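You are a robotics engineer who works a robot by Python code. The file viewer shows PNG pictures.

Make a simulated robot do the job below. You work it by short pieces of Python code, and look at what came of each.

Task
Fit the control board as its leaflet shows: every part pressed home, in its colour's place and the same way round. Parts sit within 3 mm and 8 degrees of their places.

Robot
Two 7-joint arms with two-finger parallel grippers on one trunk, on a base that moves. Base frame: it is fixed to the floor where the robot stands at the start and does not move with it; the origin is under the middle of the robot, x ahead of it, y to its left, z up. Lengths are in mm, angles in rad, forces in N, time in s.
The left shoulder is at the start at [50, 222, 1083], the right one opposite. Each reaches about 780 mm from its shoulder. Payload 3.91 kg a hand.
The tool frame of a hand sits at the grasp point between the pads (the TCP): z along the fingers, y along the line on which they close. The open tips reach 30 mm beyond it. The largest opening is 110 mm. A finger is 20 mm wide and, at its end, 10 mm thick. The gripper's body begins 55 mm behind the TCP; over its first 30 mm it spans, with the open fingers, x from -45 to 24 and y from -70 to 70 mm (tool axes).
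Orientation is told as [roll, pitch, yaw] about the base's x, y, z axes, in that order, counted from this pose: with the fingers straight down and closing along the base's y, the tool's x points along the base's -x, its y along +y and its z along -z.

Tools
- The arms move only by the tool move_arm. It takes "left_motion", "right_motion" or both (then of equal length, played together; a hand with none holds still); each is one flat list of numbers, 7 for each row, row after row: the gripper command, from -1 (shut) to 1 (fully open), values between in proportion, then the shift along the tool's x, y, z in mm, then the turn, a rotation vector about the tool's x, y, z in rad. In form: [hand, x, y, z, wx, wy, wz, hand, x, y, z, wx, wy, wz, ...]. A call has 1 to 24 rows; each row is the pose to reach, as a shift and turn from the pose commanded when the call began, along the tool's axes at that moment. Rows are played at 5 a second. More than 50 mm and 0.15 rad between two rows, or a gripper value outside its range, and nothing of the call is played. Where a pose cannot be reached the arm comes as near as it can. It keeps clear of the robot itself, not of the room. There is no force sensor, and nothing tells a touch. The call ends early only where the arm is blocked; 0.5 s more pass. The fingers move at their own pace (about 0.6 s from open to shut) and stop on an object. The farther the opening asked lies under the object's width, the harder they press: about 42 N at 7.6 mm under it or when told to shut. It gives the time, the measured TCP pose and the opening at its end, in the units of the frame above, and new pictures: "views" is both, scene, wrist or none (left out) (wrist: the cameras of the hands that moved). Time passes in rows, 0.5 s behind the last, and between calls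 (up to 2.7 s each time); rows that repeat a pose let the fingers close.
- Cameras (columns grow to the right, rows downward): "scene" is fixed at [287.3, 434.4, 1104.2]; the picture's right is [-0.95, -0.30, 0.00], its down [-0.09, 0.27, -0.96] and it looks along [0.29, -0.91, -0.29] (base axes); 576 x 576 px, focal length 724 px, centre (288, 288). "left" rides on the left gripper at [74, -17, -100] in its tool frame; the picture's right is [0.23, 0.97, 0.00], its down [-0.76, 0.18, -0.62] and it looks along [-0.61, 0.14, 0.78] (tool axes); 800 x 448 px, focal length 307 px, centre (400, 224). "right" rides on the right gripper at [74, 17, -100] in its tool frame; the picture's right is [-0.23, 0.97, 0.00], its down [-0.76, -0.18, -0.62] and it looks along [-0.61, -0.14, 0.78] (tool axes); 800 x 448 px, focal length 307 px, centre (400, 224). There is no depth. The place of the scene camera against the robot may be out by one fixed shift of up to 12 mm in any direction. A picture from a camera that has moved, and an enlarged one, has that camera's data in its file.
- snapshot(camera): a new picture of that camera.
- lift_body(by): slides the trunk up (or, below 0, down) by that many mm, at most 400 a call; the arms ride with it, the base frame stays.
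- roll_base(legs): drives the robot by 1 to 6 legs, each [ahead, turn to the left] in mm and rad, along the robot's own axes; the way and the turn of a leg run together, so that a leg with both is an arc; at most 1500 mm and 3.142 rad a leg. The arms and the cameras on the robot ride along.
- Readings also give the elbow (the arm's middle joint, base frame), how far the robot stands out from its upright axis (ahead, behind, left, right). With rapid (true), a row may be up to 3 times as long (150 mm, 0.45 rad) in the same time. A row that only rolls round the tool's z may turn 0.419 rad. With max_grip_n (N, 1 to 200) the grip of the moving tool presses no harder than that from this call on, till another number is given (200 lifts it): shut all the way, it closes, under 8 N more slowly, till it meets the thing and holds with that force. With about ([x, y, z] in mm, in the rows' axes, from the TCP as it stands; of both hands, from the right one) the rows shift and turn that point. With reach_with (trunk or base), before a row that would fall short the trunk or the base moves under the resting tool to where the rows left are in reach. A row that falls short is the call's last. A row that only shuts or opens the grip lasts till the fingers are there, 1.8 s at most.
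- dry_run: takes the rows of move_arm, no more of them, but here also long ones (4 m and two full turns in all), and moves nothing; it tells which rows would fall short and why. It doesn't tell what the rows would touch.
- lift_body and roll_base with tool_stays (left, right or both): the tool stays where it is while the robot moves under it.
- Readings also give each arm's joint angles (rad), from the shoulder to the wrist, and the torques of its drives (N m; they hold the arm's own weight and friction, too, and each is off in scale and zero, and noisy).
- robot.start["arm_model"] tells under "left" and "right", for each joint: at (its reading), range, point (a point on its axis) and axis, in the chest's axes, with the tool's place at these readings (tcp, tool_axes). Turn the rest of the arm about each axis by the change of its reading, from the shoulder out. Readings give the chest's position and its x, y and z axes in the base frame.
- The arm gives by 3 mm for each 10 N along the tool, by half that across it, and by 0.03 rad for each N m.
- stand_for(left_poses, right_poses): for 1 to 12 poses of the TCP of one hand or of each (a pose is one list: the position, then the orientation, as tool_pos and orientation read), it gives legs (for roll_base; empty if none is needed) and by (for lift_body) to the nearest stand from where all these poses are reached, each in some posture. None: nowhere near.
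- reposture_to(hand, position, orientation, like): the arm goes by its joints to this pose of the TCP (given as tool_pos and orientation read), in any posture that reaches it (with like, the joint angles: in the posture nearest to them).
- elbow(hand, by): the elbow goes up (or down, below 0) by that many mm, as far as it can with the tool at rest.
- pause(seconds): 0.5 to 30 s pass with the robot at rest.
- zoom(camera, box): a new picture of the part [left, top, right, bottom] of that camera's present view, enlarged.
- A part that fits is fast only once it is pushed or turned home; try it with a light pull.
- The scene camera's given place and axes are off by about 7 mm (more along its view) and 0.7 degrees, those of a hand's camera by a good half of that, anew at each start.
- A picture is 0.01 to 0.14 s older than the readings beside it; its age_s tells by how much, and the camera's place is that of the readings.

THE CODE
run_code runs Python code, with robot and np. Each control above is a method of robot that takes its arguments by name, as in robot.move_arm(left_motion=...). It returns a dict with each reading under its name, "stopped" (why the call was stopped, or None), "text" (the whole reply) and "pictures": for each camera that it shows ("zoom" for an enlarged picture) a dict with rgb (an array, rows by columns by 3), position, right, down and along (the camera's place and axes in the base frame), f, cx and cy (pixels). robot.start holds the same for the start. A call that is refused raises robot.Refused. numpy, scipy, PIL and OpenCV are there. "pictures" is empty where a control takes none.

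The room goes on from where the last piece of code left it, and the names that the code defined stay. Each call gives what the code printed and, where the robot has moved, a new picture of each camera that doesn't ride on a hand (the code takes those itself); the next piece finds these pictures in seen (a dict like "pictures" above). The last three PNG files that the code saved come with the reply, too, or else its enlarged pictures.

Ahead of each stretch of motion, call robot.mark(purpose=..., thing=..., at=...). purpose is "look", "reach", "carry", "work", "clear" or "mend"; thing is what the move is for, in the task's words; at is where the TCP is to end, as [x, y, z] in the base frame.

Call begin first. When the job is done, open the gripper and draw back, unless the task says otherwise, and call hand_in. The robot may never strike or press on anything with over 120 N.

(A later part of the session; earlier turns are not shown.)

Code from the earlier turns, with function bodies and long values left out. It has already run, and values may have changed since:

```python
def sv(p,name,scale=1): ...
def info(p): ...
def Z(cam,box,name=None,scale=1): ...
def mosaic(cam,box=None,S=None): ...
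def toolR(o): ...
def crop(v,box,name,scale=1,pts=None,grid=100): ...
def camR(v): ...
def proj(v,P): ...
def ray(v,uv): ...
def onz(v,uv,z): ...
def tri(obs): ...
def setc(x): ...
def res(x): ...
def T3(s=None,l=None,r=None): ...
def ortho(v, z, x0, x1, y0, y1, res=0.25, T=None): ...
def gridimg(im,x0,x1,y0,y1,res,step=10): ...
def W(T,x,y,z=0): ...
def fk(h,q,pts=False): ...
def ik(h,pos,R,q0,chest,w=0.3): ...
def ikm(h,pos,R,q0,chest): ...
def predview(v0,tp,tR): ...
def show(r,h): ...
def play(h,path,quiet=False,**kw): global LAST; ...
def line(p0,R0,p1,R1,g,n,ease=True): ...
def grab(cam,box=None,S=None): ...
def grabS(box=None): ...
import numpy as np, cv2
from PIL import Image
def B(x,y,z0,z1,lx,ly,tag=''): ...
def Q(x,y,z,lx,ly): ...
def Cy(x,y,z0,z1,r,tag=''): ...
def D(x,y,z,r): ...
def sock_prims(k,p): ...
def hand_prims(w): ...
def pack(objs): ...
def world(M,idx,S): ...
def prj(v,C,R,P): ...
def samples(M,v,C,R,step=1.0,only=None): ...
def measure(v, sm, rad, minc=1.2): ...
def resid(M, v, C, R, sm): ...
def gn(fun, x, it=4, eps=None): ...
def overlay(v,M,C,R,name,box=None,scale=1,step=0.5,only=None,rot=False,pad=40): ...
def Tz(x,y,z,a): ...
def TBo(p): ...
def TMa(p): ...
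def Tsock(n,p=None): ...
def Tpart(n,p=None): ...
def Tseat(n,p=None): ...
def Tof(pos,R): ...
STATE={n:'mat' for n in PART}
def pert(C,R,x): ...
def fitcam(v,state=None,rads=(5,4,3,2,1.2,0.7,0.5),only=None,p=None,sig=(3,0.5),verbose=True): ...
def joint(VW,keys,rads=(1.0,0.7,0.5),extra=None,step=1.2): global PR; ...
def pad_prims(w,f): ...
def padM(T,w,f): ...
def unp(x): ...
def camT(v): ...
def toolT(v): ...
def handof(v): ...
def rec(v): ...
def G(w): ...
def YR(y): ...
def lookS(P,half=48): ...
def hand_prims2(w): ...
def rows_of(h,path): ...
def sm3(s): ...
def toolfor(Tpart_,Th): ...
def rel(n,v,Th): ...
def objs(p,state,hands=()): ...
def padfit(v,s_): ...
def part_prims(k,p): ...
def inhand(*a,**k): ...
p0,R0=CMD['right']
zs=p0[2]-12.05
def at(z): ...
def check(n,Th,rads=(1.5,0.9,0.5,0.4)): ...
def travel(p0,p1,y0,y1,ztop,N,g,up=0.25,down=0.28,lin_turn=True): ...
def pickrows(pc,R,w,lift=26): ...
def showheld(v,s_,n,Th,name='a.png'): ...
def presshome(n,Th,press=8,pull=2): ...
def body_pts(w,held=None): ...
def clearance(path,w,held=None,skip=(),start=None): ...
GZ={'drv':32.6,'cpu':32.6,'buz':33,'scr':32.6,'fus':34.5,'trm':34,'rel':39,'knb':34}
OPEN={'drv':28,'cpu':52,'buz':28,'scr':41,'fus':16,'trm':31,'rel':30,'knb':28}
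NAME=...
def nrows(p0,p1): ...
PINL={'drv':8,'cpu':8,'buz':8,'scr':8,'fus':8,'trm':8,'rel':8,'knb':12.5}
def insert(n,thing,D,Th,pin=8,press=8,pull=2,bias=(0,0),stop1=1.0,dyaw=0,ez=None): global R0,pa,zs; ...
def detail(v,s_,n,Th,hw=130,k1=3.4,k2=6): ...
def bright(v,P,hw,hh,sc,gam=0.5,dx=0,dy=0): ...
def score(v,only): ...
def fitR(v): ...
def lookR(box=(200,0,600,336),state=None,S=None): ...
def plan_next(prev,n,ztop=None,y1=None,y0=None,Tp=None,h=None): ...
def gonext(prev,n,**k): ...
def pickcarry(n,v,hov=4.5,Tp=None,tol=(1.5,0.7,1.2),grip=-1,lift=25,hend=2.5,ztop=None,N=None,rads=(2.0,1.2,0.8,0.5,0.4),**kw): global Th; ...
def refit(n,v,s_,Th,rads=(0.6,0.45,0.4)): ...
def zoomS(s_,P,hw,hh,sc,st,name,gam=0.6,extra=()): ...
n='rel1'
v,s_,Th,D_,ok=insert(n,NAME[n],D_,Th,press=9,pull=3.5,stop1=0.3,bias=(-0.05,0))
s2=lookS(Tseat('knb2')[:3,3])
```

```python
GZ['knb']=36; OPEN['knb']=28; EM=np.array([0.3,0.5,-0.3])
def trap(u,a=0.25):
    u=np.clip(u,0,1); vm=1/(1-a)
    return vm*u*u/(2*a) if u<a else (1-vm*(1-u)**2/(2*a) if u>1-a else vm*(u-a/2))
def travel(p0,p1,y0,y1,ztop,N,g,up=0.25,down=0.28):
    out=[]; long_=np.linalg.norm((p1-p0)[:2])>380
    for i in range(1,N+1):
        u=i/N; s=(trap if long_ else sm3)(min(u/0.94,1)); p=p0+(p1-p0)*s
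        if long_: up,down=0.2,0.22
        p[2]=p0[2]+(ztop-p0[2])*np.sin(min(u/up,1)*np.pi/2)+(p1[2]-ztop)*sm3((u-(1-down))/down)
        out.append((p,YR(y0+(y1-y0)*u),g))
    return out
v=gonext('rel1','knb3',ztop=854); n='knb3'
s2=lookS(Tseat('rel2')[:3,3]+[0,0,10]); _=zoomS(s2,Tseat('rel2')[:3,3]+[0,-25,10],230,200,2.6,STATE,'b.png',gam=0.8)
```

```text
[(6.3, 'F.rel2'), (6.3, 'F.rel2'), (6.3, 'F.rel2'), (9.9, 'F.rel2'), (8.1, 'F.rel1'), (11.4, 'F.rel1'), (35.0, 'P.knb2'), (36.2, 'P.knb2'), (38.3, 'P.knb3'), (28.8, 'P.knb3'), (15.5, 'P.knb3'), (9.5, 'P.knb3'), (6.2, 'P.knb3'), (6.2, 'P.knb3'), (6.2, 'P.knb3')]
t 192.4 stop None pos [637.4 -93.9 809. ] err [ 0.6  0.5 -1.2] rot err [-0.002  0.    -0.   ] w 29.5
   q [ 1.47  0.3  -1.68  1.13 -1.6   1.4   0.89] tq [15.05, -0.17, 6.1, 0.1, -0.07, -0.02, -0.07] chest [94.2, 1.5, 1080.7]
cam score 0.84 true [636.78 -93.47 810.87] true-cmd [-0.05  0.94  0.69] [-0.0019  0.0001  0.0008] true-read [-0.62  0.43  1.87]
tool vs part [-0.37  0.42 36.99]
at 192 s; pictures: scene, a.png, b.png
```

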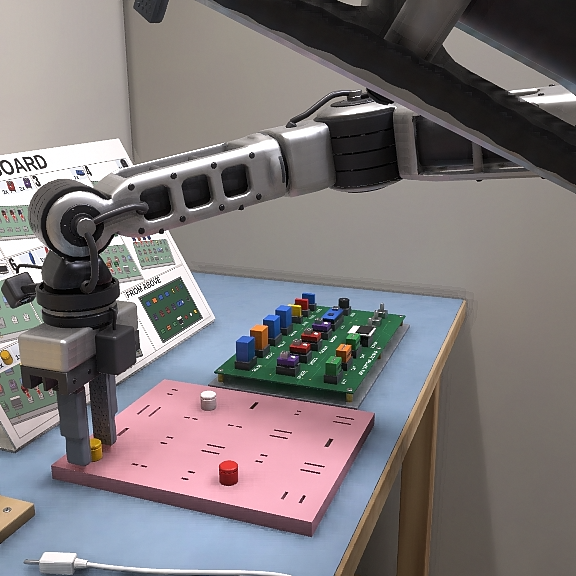

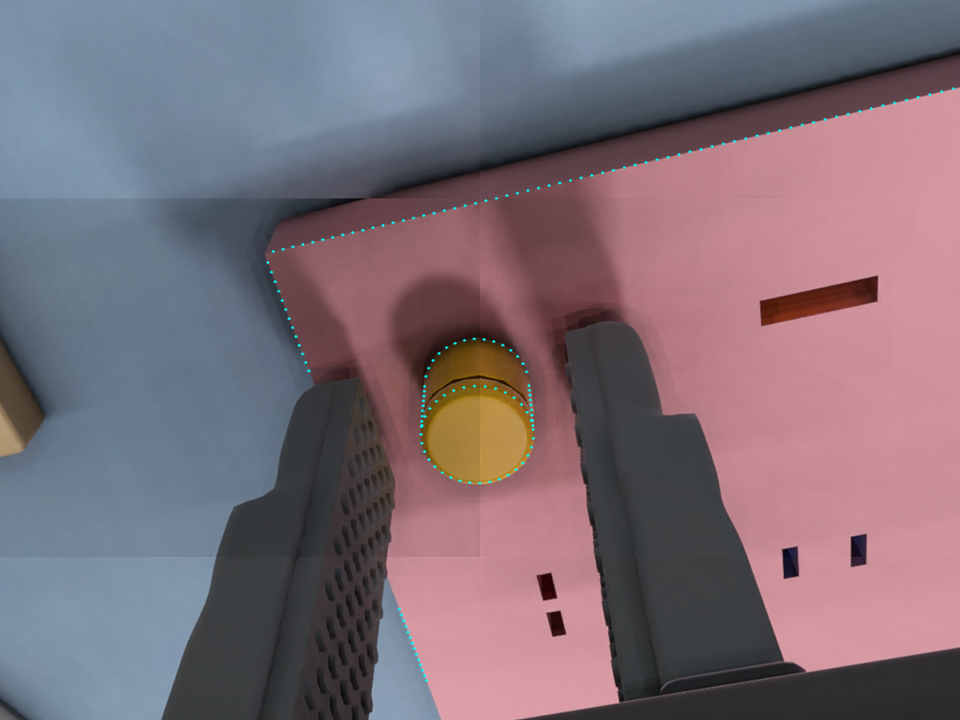

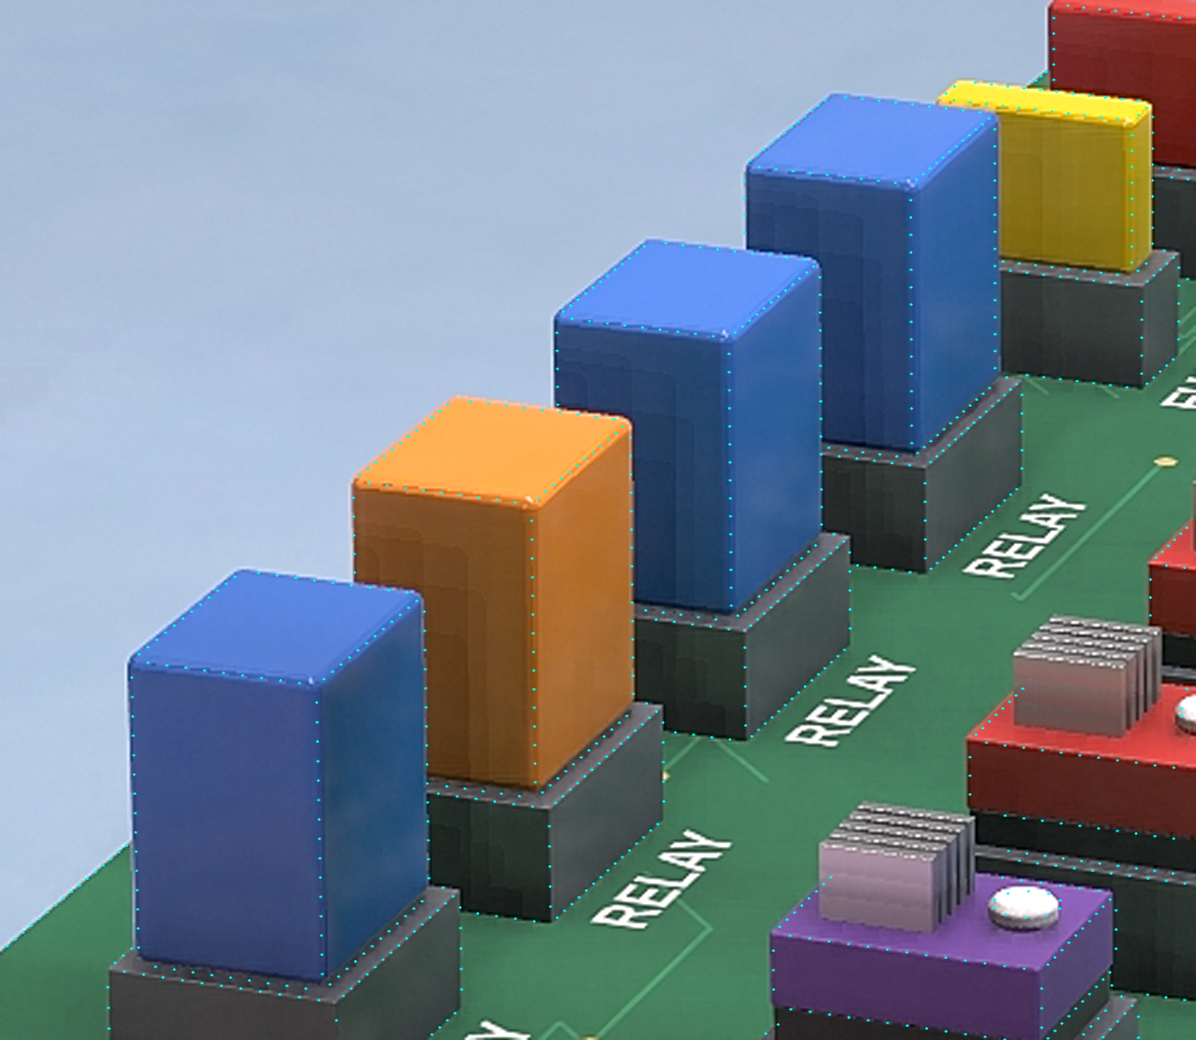

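```python
_play=play
def play(h,path,quiet=False,dry=False,**kw):
    if dry:
        t=robot.dry_run(**{h+'_motion':rows_of(h,path)})['text']; print(t)
        assert t.startswith('every row is in reach')
    return _play(h,path,quiet,**kw)
EB=np.array([1.0,0.2,0.3]); PINL['knb']=12.2
try:
    v,s_,Th,D_=pickcarry(n,v,hend=5,tol=(1.5,1.0,1.5),ztop=864,N=16,lift=22,dry=True)
    detail(v,s_,n,Th,hw=130)
except AssertionError: STATE[n]='mat'; raise
```

```text
[(1000000000.0, ''), (1000000000.0, ''), (75.4, 'P.knb2'), (48.3, 'P.knb2'), (38.1, 'P.knb2'), (38.1, 'P.knb2'), (14.4, 'F.rel1'), (15.9, 'F.rel1'), (22.3, 'F.drv2'), (22.3, 'F.drv3'), (22.7, 'F.drv4'), (27.4, 'S.knb2'), (25.1, 'S.knb2'), (19.3, 'S.knb3'), (12.4, 'S.knb3'), (9.0, 'S.knb3'), (4.0, 'S.knb3')]
every row is in reach
t 197.2 stop None pos [ 449.1 -555.3  841.3] err [-0.2 -0.6 -0.6] rot err [-0.002  0.    -0.   ] w 15.7
   q [ 1.47  1.56 -1.63  1.51 -1.56  1.41 -0.  ] tq [5.69, 1.3, 6.57, -0.28, -0.03, -0.09, -0.08] chest [93.7, 0.2, 1082.5]
cam score 0.54 true [ 450.03 -554.94  842.57] true-cmd [ 0.73 -0.22  0.62] [-0.0016  0.0007  0.0005] true-read [0.93 0.36 1.27]
in hand [ 0.2   0.23  0.9   0.14  1.38 -0.  ] sd [0.06 0.05 0.04 0.44 0.47 0.7 ] n [184, 65] med 0.061
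part vs seat (board axes): xyz [-0.08 -0.26 17.92] rot deg [-0.01  0.83  0.05]
Th [5.700e-01 2.000e-02 3.609e+01]
tips [-0.08 -0.26 17.92  1.  ]
at 197 s; pictures: scene, a.png, b.png
```

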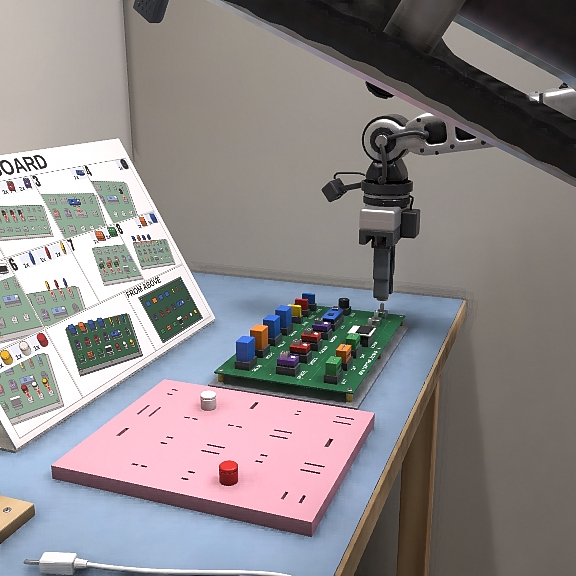

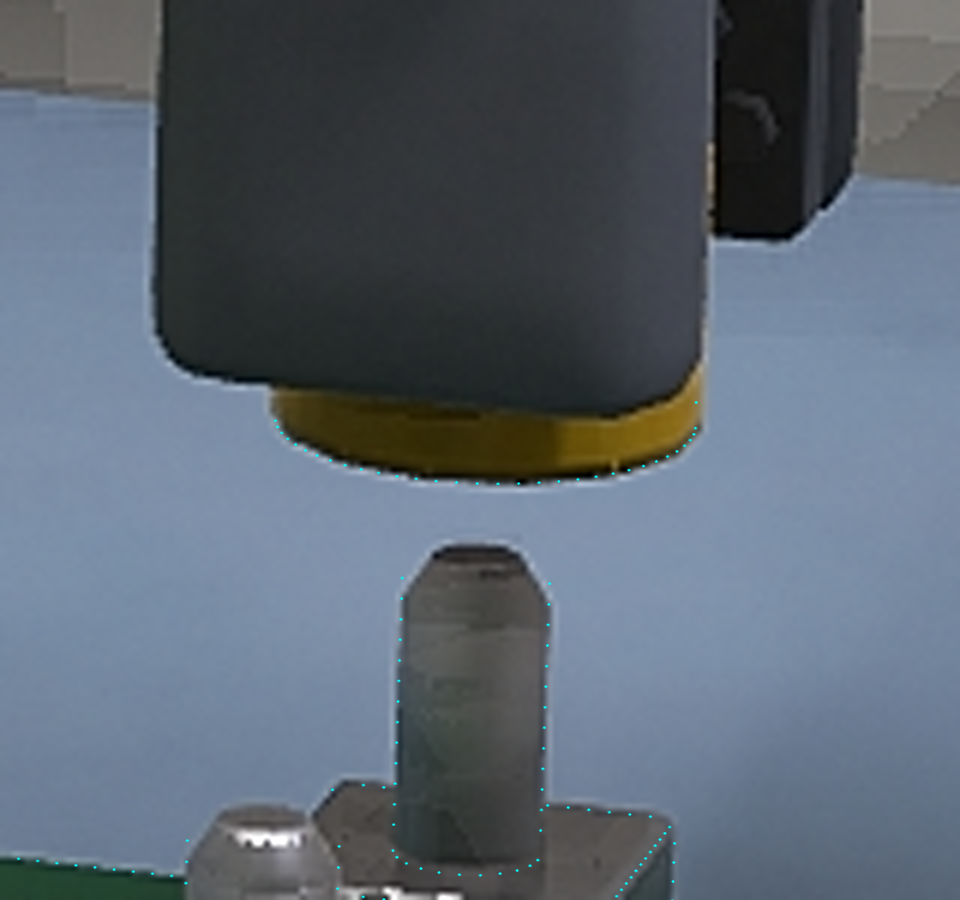

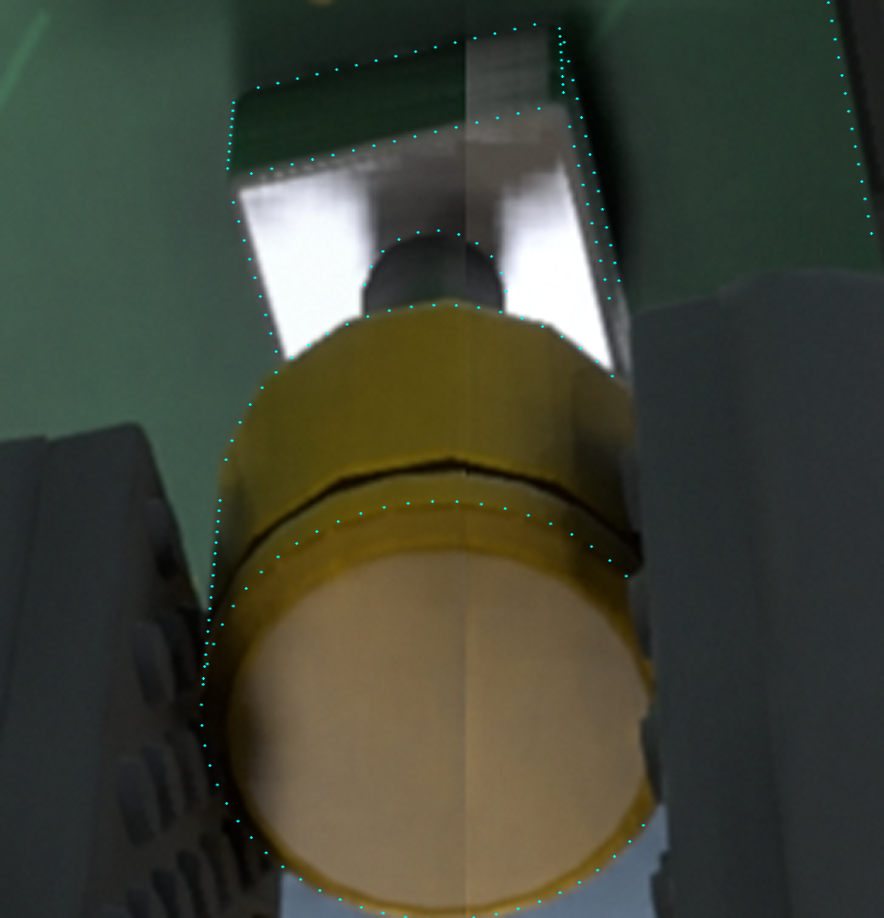

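```python
Dk=Tof(D_[:3,3],np.eye(3))
v,s_,Th,D_,ok=insert(n,NAME[n],Dk,Th,pin=12,press=9,pull=3.5,stop1=2.5); print(ok)
_=zoomS(s_,Tseat(n)[:3,3],70,55,8,dict(STATE,knb3='seat'),'b.png',gam=0.7)
```

```text
cam score 0.56 true [ 450.12 -554.07  826.95] true-cmd [0.72 0.39 0.5 ] [-0.004  -0.0012  0.0002] true-read [-0.68 -0.47 -0.45]
in hand [-0.09 -0.03 -0.27  0.72  5.12 -0.02] sd [0.06 0.06 0.05 0.44 0.43 0.7 ] n [181, 46] med 0.07
part vs seat (board axes): xyz [-0.05  0.5   2.04] rot deg [0.27 3.64 0.02]
Th [ 0.48  0.05 36.36]
t 199.8 stop None pos [ 449.6 -554.6  825.2] err [ 0.2 -0.1 -2.2] rot err [-0.006  0.    -0.004] w 15.7
   q [ 1.43  1.55 -1.64  1.5  -1.57  1.36  0.01] tq [6.9, 1.06, 7.91, 1.86, 0.88, 0.11, -0.02] chest [94.2, -0.5, 1080.4]
cam score 0.55 true [ 450.13 -554.49  826.04] true-cmd [ 0.73 -0.03 -1.41] [-0.0055  0.0008 -0.0006] true-read [0.53 0.11 0.84]
in hand [-0.05  0.06 -0.08  0.42  0.33 -0.  ] sd [0.06 0.06 0.05 0.44 0.44 0.7 ] n [180, 46] med 0.062
part vs seat (board axes): xyz [-0.15  0.08  1.05] rot deg [ 0.42  3.94 -0.04]
Th [ 4.200e-01 -2.000e-02  3.643e+01]
False
at 200 s; pictures: scene, a.png, b.png
```

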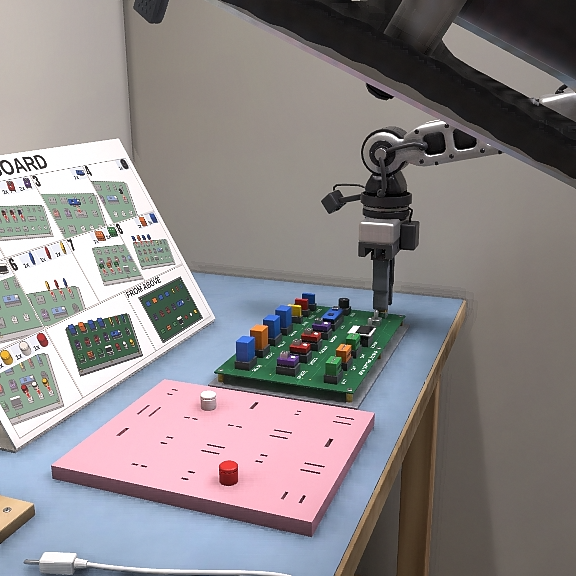

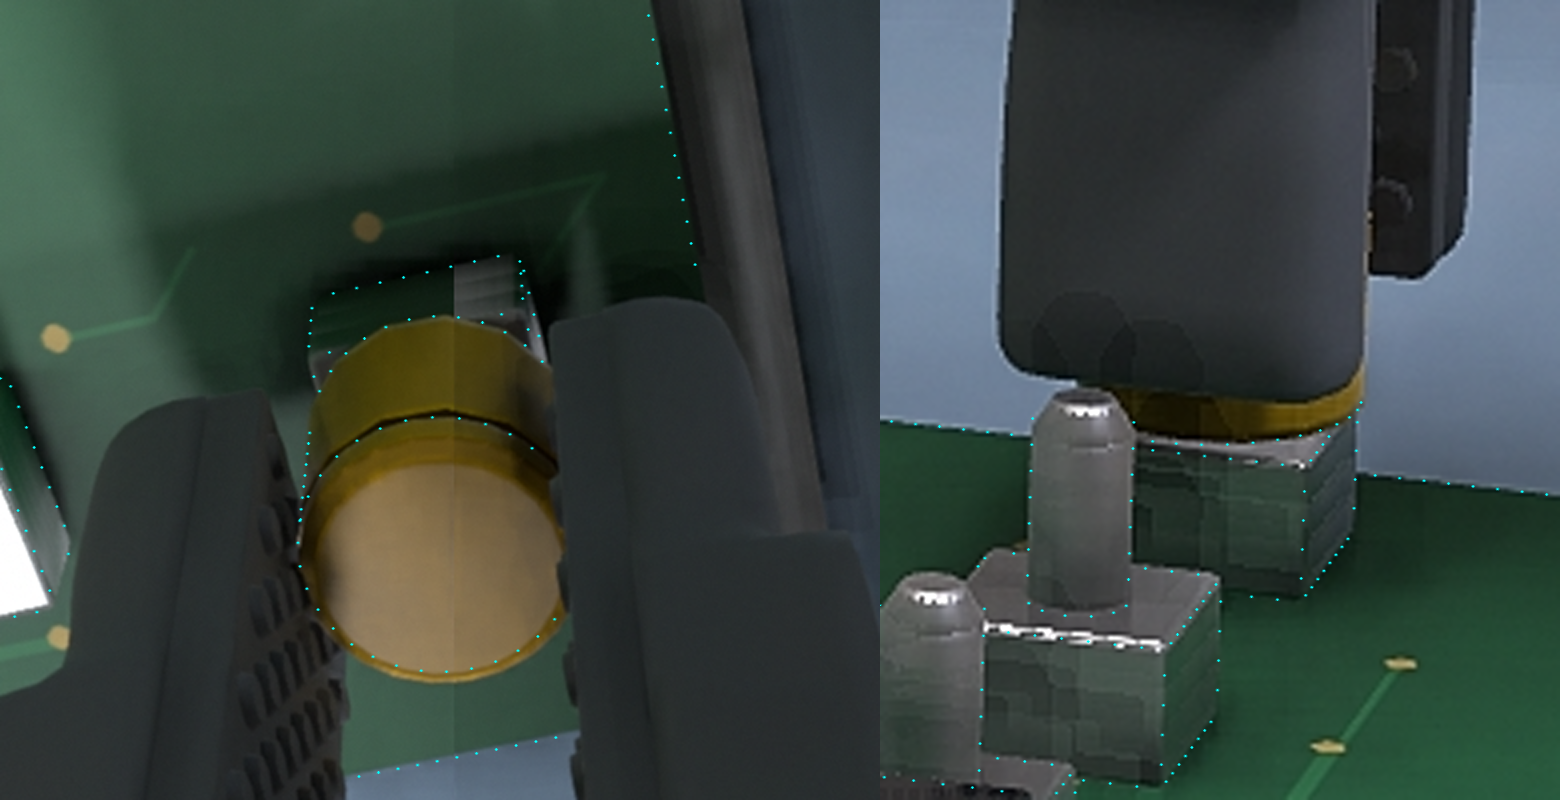

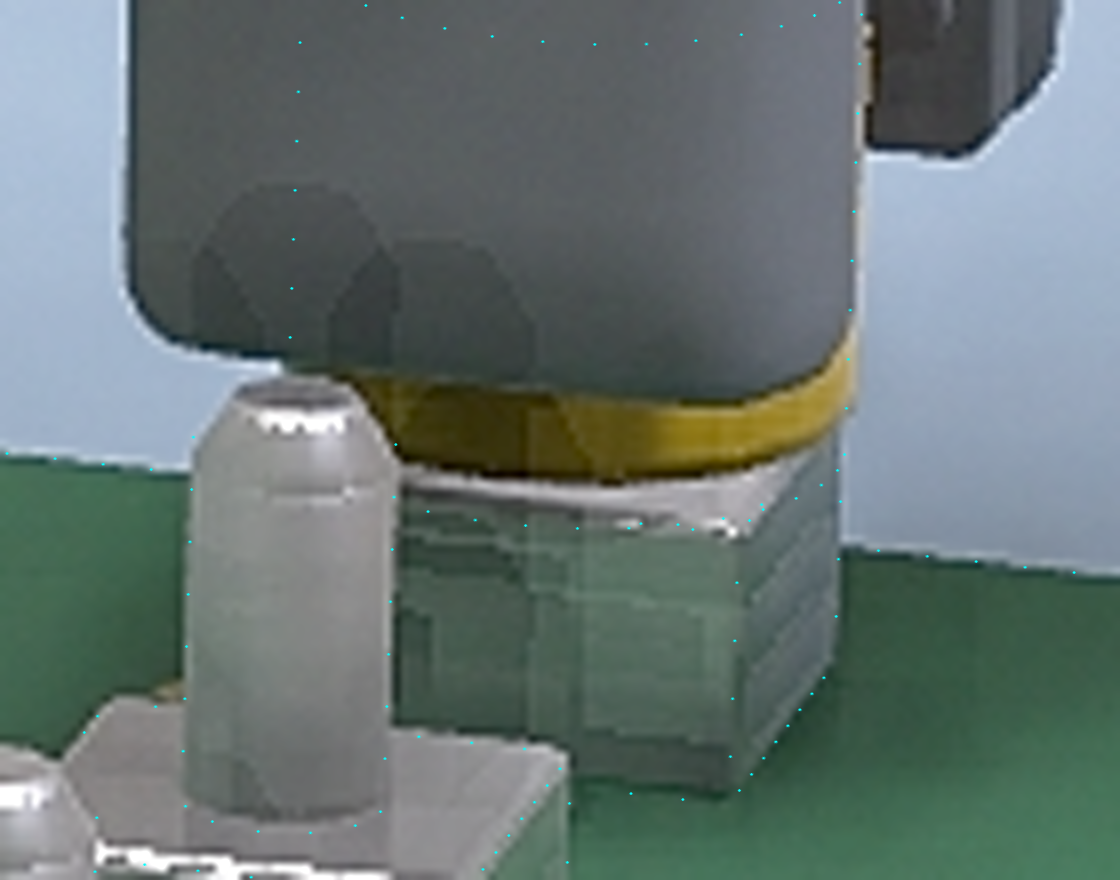

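```python
def rings(s2,T,zs_,r,hw,hh,sc,zc):
    u=proj(s2,W(T,0,0,zc)); l,t=int(u[0]-hw),int(u[1]-hh)
    im=cv2.resize(s2['rgb'][t:t+2*hh,l:l+2*hw],None,fx=sc,fy=sc,interpolation=cv2.INTER_CUBIC).copy()
    c=np.linalg.inv(T)@np.r_[s2['C'],1]; a0=np.arctan2(c[1],c[0])
    for z in zs_:
        for da in np.radians([-40,-20,0,20,40]):
            q=proj(s2,W(T,r*np.cos(a0+da),r*np.sin(a0+da),z)); cv2.circle(im,(int((q[0]-l)*sc),int((q[1]-t)*sc)),1,(0,255,255),-1)
        q=proj(s2,W(T,r*np.cos(a0),r*np.sin(a0),z)); cv2.putText(im,str(z),(int((q[0]-l)*sc)+5,int((q[1]-t)*sc)+4),0,0.4,(0,0,255),1)
    return im
s2=lookS(Tpart('knb1')[:3,3]); Image.fromarray(rings(s2,Tpart('knb1'),range(0,17),8.26,75,90,6,8)).save('a.png')
s3=lookS(Tseat('knb2')[:3,3]); Image.fromarray(np.hstack([rings(s3,Tsock('knb2'),range(17,23),1.8,25,45,11,14),rings(s3,Tsock('knb2'),range(7,20),2.95,25,45,11,14)])).save('b.png')
sv(Z('scene',[112,328,140,356]),'c.png',1.5)
```

```text
at 200 s; pictures: a.png, b.png, c.png
```

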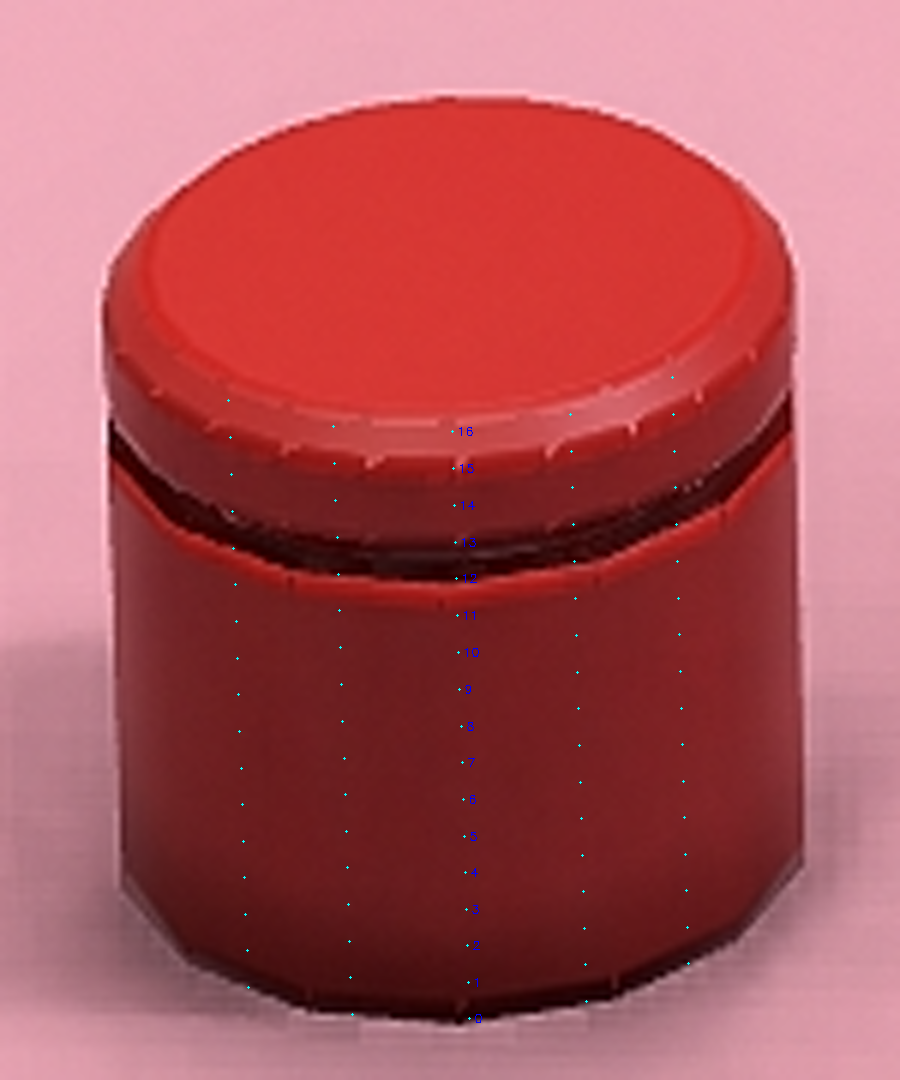

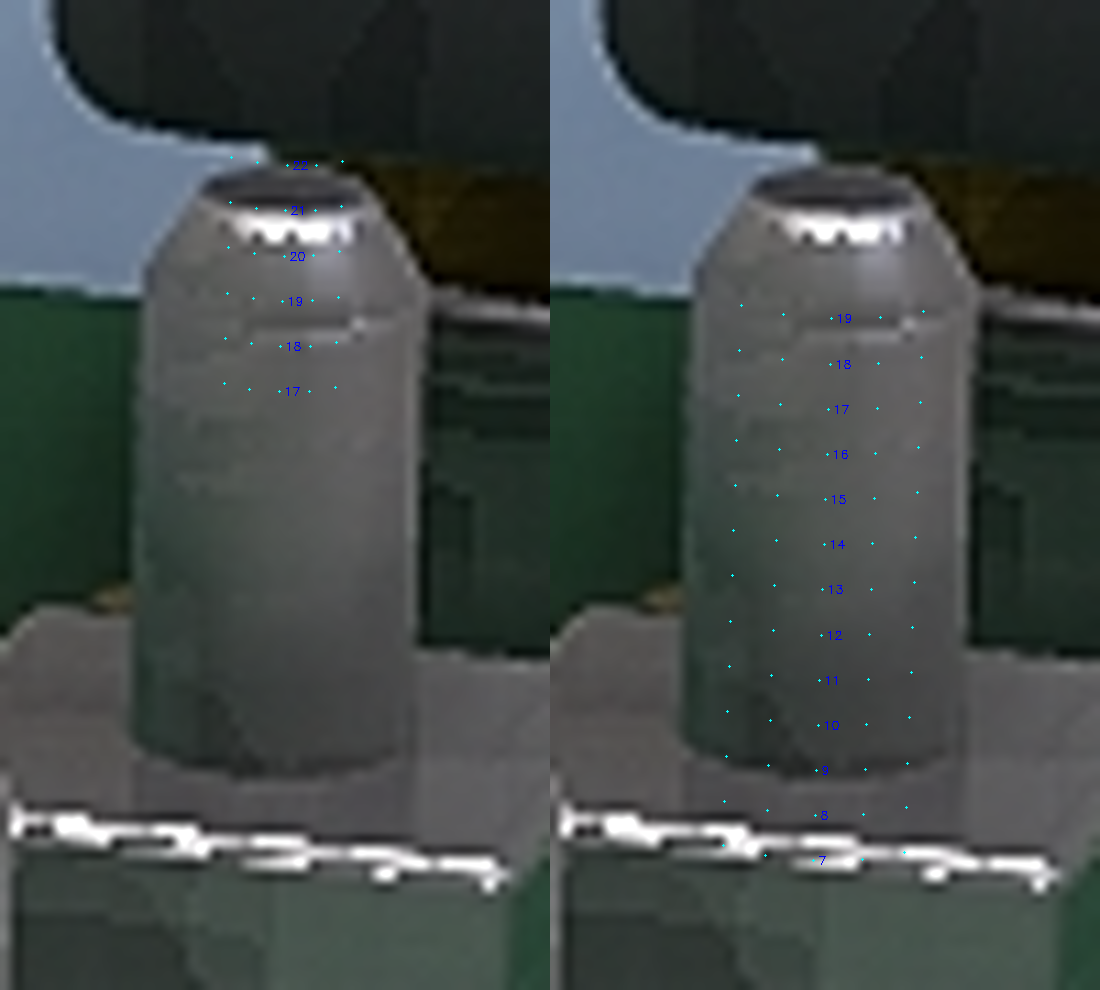

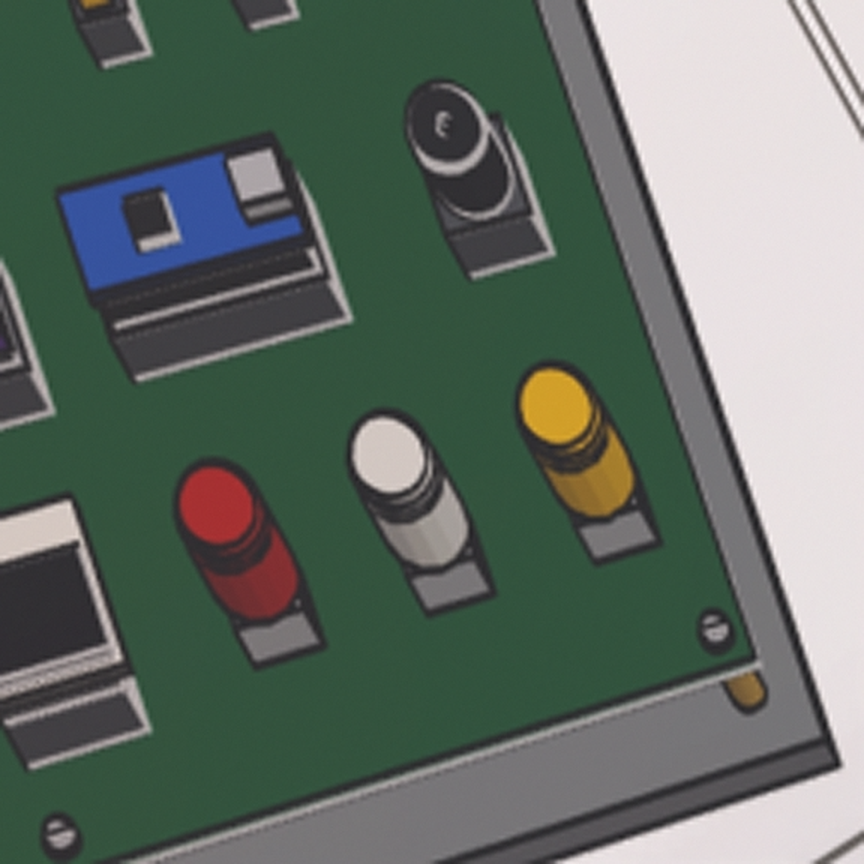

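```python
z_before=toolT(v)[2,3]; Th_before=Th.copy(); s_before=s_; v_before=v
robot.mark(purpose='work',thing='yellow knob',at=at(zs).tolist())
r=play('right',[(at(zs-2),R0,-1),(at(zs-8),R0,-1),(at(zs-12),R0,-1)])
```

```text
t 200.7 stop None pos [ 449.5 -554.6  825.1] err [ 0.1 -0.1 13.2] rot err [-0.006 -0.004 -0.004] w 15.7
   q [ 1.42  1.54 -1.64  1.49 -1.56  1.35  0.  ] tq [-1.13, -3.01, 0.1, 0.83, 0.37, -1.61, -0.08] chest [91.1, 2.2, 1083.1]
at 201 s; pictures: scene
```

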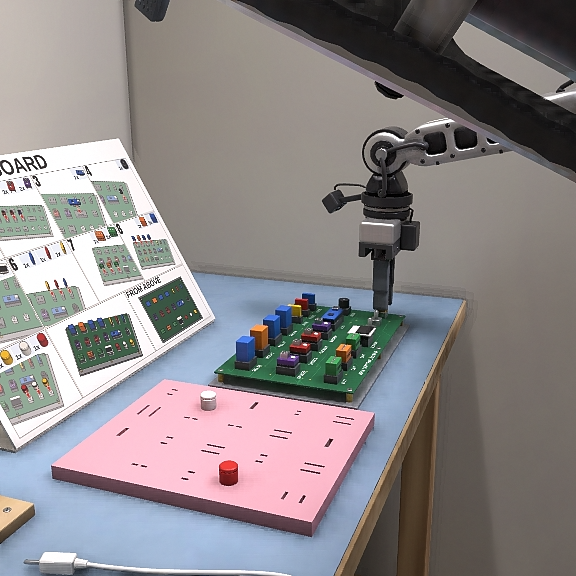

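```python
v,s_,Th,D_=check(n,Th); print('tool sank',z_before-toolT(v)[2,3])
a=zoomS(s_before,Tseat(n)[:3,3],50,40,7,dict(STATE,knb3='seat'),None,gam=0.7); b=zoomS(s_,Tseat(n)[:3,3],50,40,7,dict(STATE,knb3='seat'),None,gam=0.7)
Image.fromarray(np.hstack([a,b])).save('b.png')
```

```text
cam score 0.56 true [ 450.02 -554.47  825.91] true-cmd [ 6.300e-01 -1.000e-02  1.396e+01] [-0.0063 -0.004  -0.0029] true-read [0.52 0.13 0.81]
in hand [-0.06  0.04  0.02  0.29  0.43 -0.  ] sd [0.06 0.05 0.05 0.43 0.43 0.7 ] n [180, 46] med 0.061
part vs seat (board axes): xyz [-0.14  0.11  0.95] rot deg [ 0.56  3.91 -0.17]
Th [ 0.36 -0.06 36.41]
tool sank 0.13103539295457267
at 201 s; pictures: a.png, b.png
```

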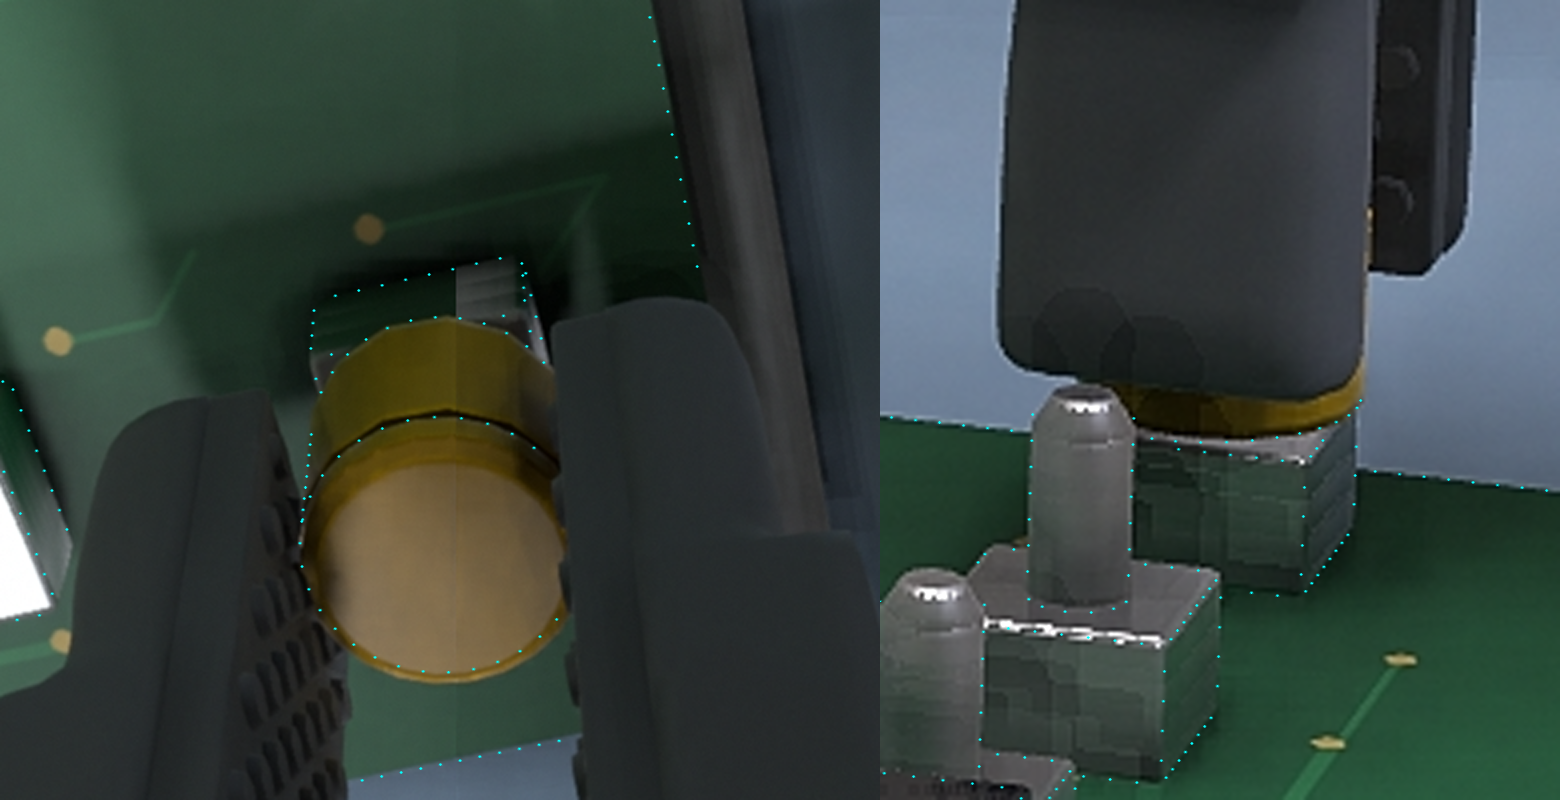

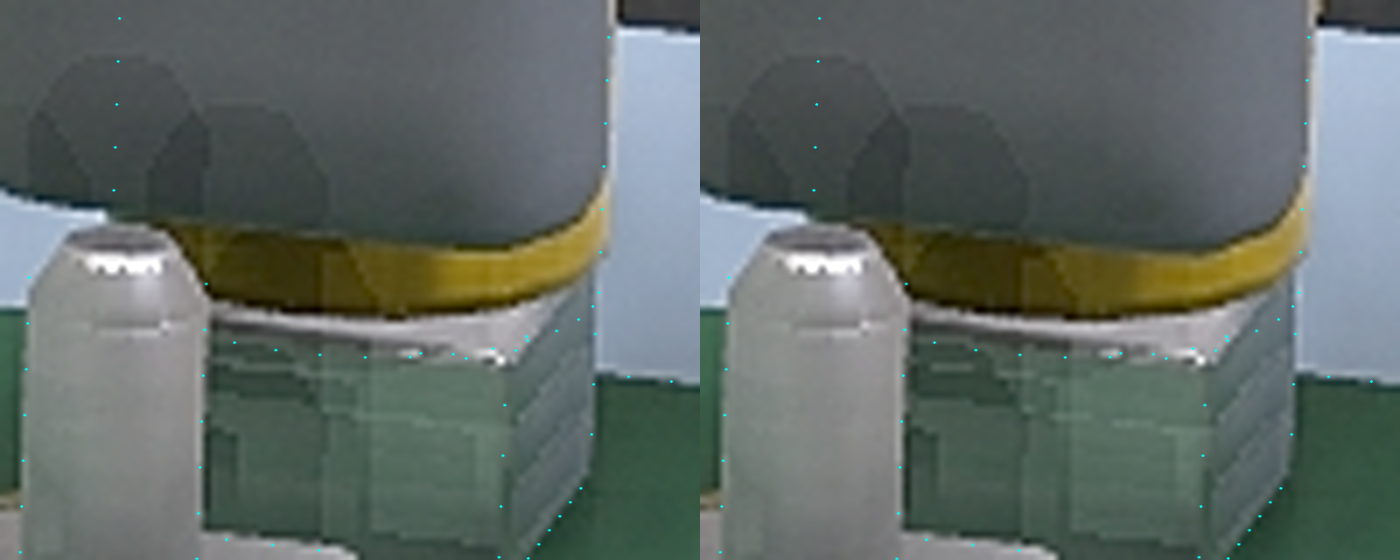

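```python
print(Tpart('knb2').round(3), Tpart('knb1').round(3))
```

```text
[[ 9.99000e-01  5.30000e-02  0.00000e+00  5.76394e+02]
 [-5.30000e-02  9.99000e-01  0.00000e+00 -2.23160e+02]
 [ 0.00000e+00  0.00000e+00  1.00000e+00  7.73879e+02]
 [ 0.00000e+00  0.00000e+00  0.00000e+00  1.00000e+00]] [[ 9.99000e-01  5.30000e-02  0.00000e+00  5.01130e+02]
 [-5.30000e-02  9.99000e-01  0.00000e+00 -9.42910e+01]
 [ 0.00000e+00  0.00000e+00  1.00000e+00  7.73879e+02]
 [ 0.00000e+00  0.00000e+00  0.00000e+00  1.00000e+00]]
at 201 s; pictures: none, as the robot has not moved
```

```python
robot.mark(purpose='clear',thing=NAME['knb3'],at=at(zs+1).tolist())
r=play('right',[(at(zs-4),R0,-1),(at(zs+1),R0,-1)],quiet=True)
STATE['knb3']='seat'
path=plan_next('knb3','knb2',ztop=862); print(len(path))
v=gonext('knb3','knb2',ztop=862); n='knb2'
```

```text
19
[(8.7, 'S.knb2'), (9.5, 'S.knb2'), (9.9, 'S.knb2'), (12.8, 'S.knb2'), (17.6, 'F.knb3'), (25.1, 'F.knb3'), (31.3, 'S.knb2'), (27.8, 'F.drv3'), (27.3, 'F.drv3'), (27.3, 'F.drv3'), (22.9, 'F.rel1'), (18.6, 'F.rel1'), (24.1, 'F.rel1'), (24.1, 'P.knb2'), (13.4, 'P.knb2'), (8.9, 'P.knb2'), (5.2, 'P.knb2'), (5.2, 'P.knb2'), (5.2, 'P.knb2')]
t 205.8 stop None pos [ 576.3 -222.5  809.1] err [ 0.2  1.2 -1.1] rot err [ 0.004  0.001 -0.004] w 27.8
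   q [ 1.46  0.77 -1.69  1.58 -1.65  1.37  0.87] tq [12.67, 1.24, 6.76, 0.79, -0.12, -0.07, -0.02] chest [94.2, -0.4, 1084.5]
cam score 0.8 true [ 576.74 -222.75  809.79] true-cmd [ 0.64  0.91 -0.39] [ 0.0045  0.0012 -0.0013] true-read [ 0.44 -0.25  0.69]
tool vs part [ 0.32  0.43 35.91]
at 206 s; pictures: scene, a.png
```

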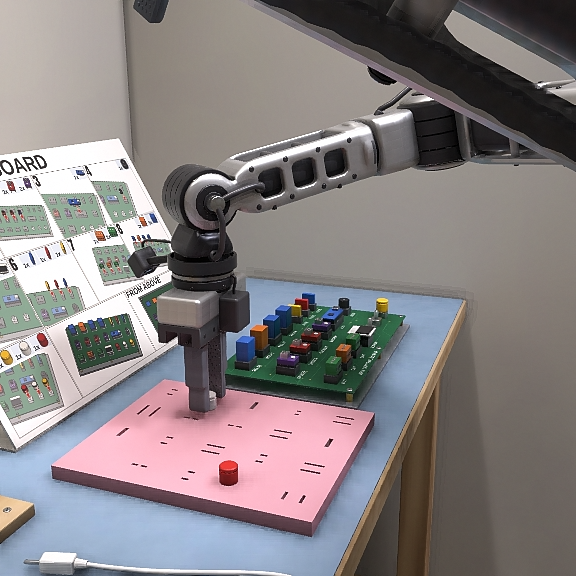

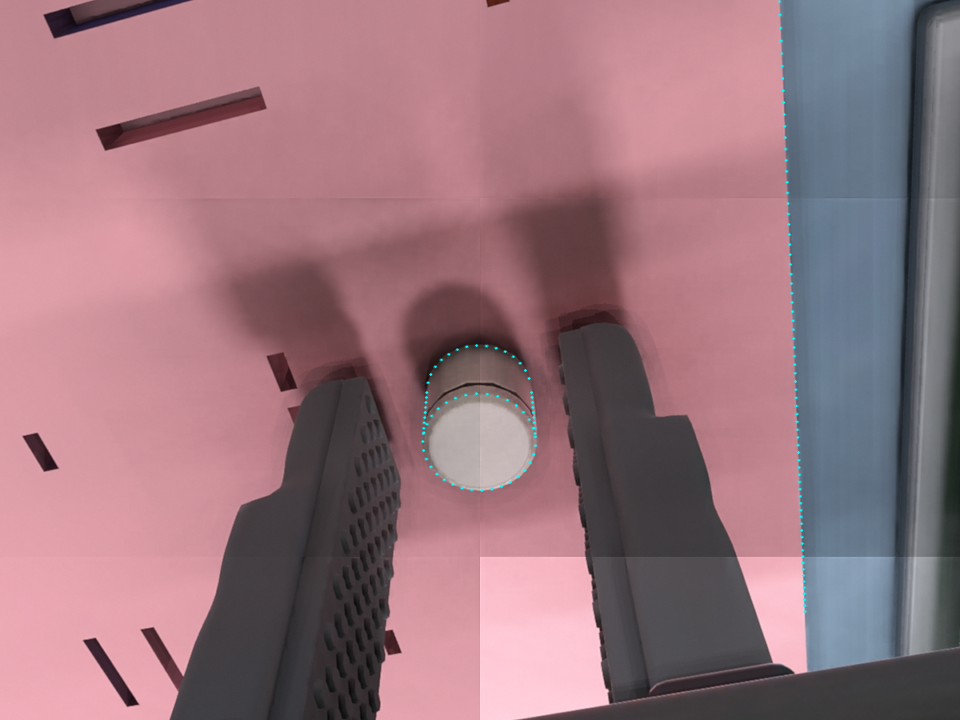

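```python
v,s_,Th,D_=pickcarry(n,v,hend=5,tol=(1.5,1.0,1.5),ztop=864,lift=22)
```

```text
[(67.7, 'F.rel1'), (54.1, 'F.rel1'), (33.8, 'F.rel1'), (21.3, 'F.rel1'), (21.8, 'F.rel1'), (23.4, 'F.drv2'), (23.4, 'F.drv2'), (24.4, 'F.drv3'), (28.7, 'S.knb1'), (23.7, 'S.knb1'), (17.6, 'S.knb2'), (11.7, 'S.knb2'), (9.0, 'S.knb2'), (4.0, 'S.knb2')]
t 210.1 stop None pos [ 452.3 -519.4  841.1] err [0.5 0.4 0.2] rot err [-0.001 -0.002 -0.001] w 15.0
   q [ 1.44  1.56 -1.61  1.63 -1.58  1.4   0.13] tq [5.87, 1.54, 6.84, 0.08, -0.05, -0.07, -0.09] chest [94.2, -0.4, 1084.5]
cam score 0.59 true [ 453.29 -518.7   841.31] true-cmd [1.45 1.09 0.44] [-0.0011 -0.0026  0.0018] true-read [0.99 0.7  0.21]
in hand [ 0.24  0.04  0.68  0.8   7.2  -0.03] sd [0.06 0.06 0.05 0.47 0.44 0.7 ] n [172, 60] med 0.094
part vs seat (board axes): xyz [ 0.74  0.92 17.52] rot deg [0.4  3.97 0.12]
Th [-0.08  0.21 35.23]
tips [ 0.74  0.92 17.52  1.  ]
at 210 s; pictures: scene, a.png
```

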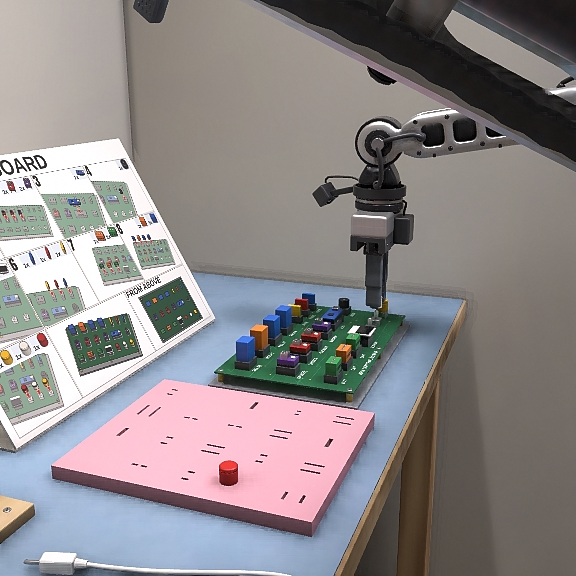

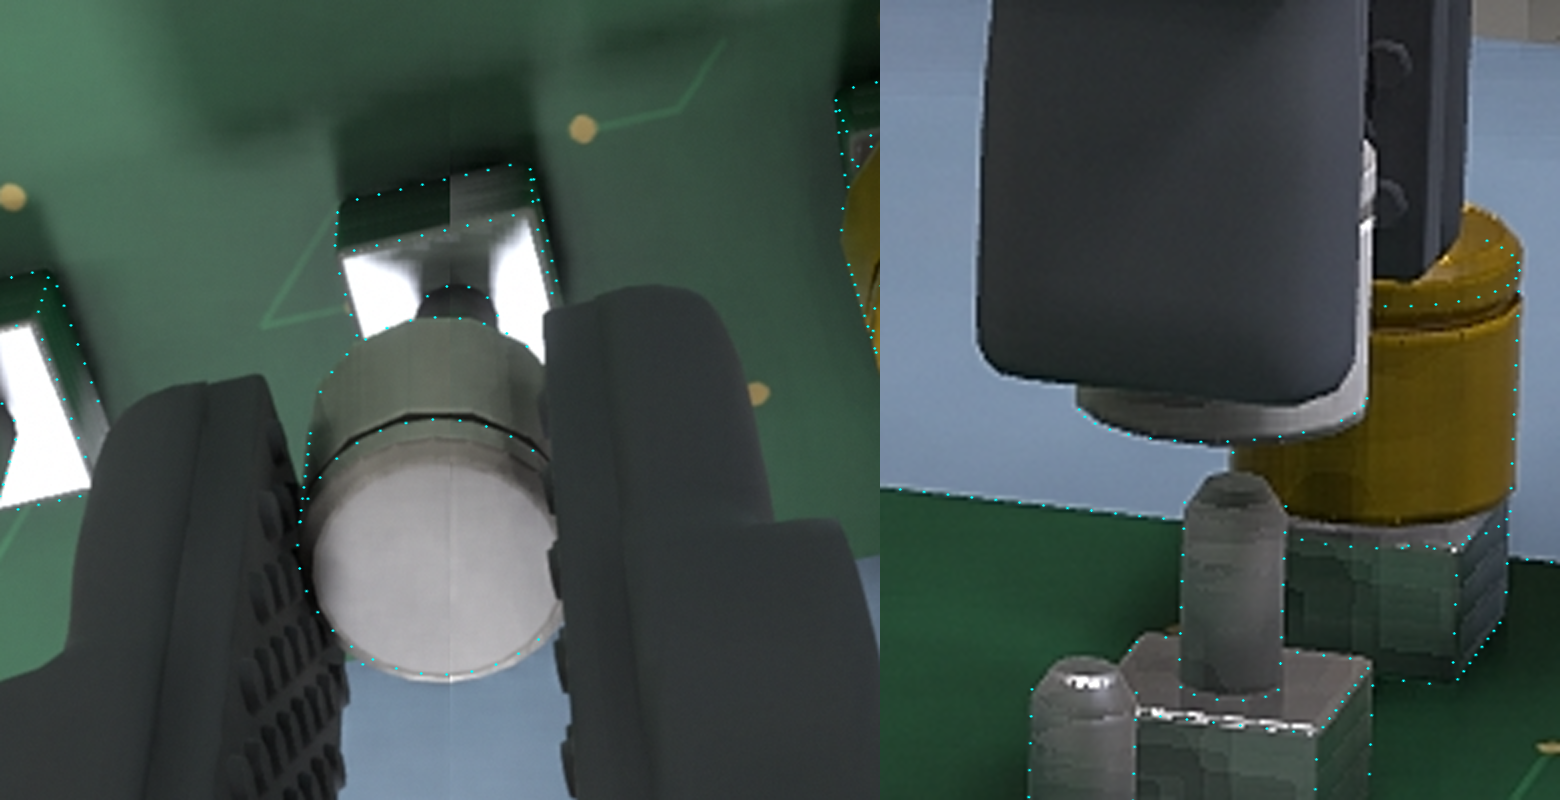

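```python
Dk=Tof(D_[:3,3],np.eye(3)); v,s_,Th,D_,ok=insert(n,NAME[n],Dk,Th,pin=12,press=10,pull=4.5,stop1=2.5); print(ok)
```

```text
cam score 0.58 true [ 452.78 -519.16  826.22] true-cmd [1.73 1.52 0.63] [-0.0055 -0.003   0.0011] true-read [-0.82  0.74  1.12]
in hand [-0.04  0.06 -0.38  0.01 -0.42  0.  ] sd [0.06 0.06 0.05 0.45 0.44 0.7 ] n [176, 44] med 0.07
part vs seat (board axes): xyz [0.21 0.34 2.05] rot deg [0.16 3.7  0.06]
Th [-0.14  0.15 35.61]
t 212.7 stop None pos [ 452.8 -520.6  825.1] err [ 1.7  0.1 -2.5] rot err [-0.001 -0.004 -0.   ] w 15.0
   q [ 1.4   1.55 -1.62  1.62 -1.59  1.35  0.12] tq [5.79, 3.39, 6.89, 0.29, 0.02, 0.29, -0.12] chest [94.6, -0.7, 1084.0]
cam score 0.59 true [ 452.65 -519.76  825.37] true-cmd [ 1.6   0.91 -2.22] [-0.0009 -0.0053  0.0031] true-read [-0.15  0.84  0.27]
in hand [-0.15  0.06 -0.03  0.16  0.64 -0.  ] sd [0.06 0.06 0.05 0.45 0.44 0.7 ] n [175, 50] med 0.073
part vs seat (board axes): xyz [ 0.05 -0.04  1.18] rot deg [0.51 3.95 0.19]
Th [-0.29  0.09 35.63]
False
at 213 s; pictures: scene, a.png
```

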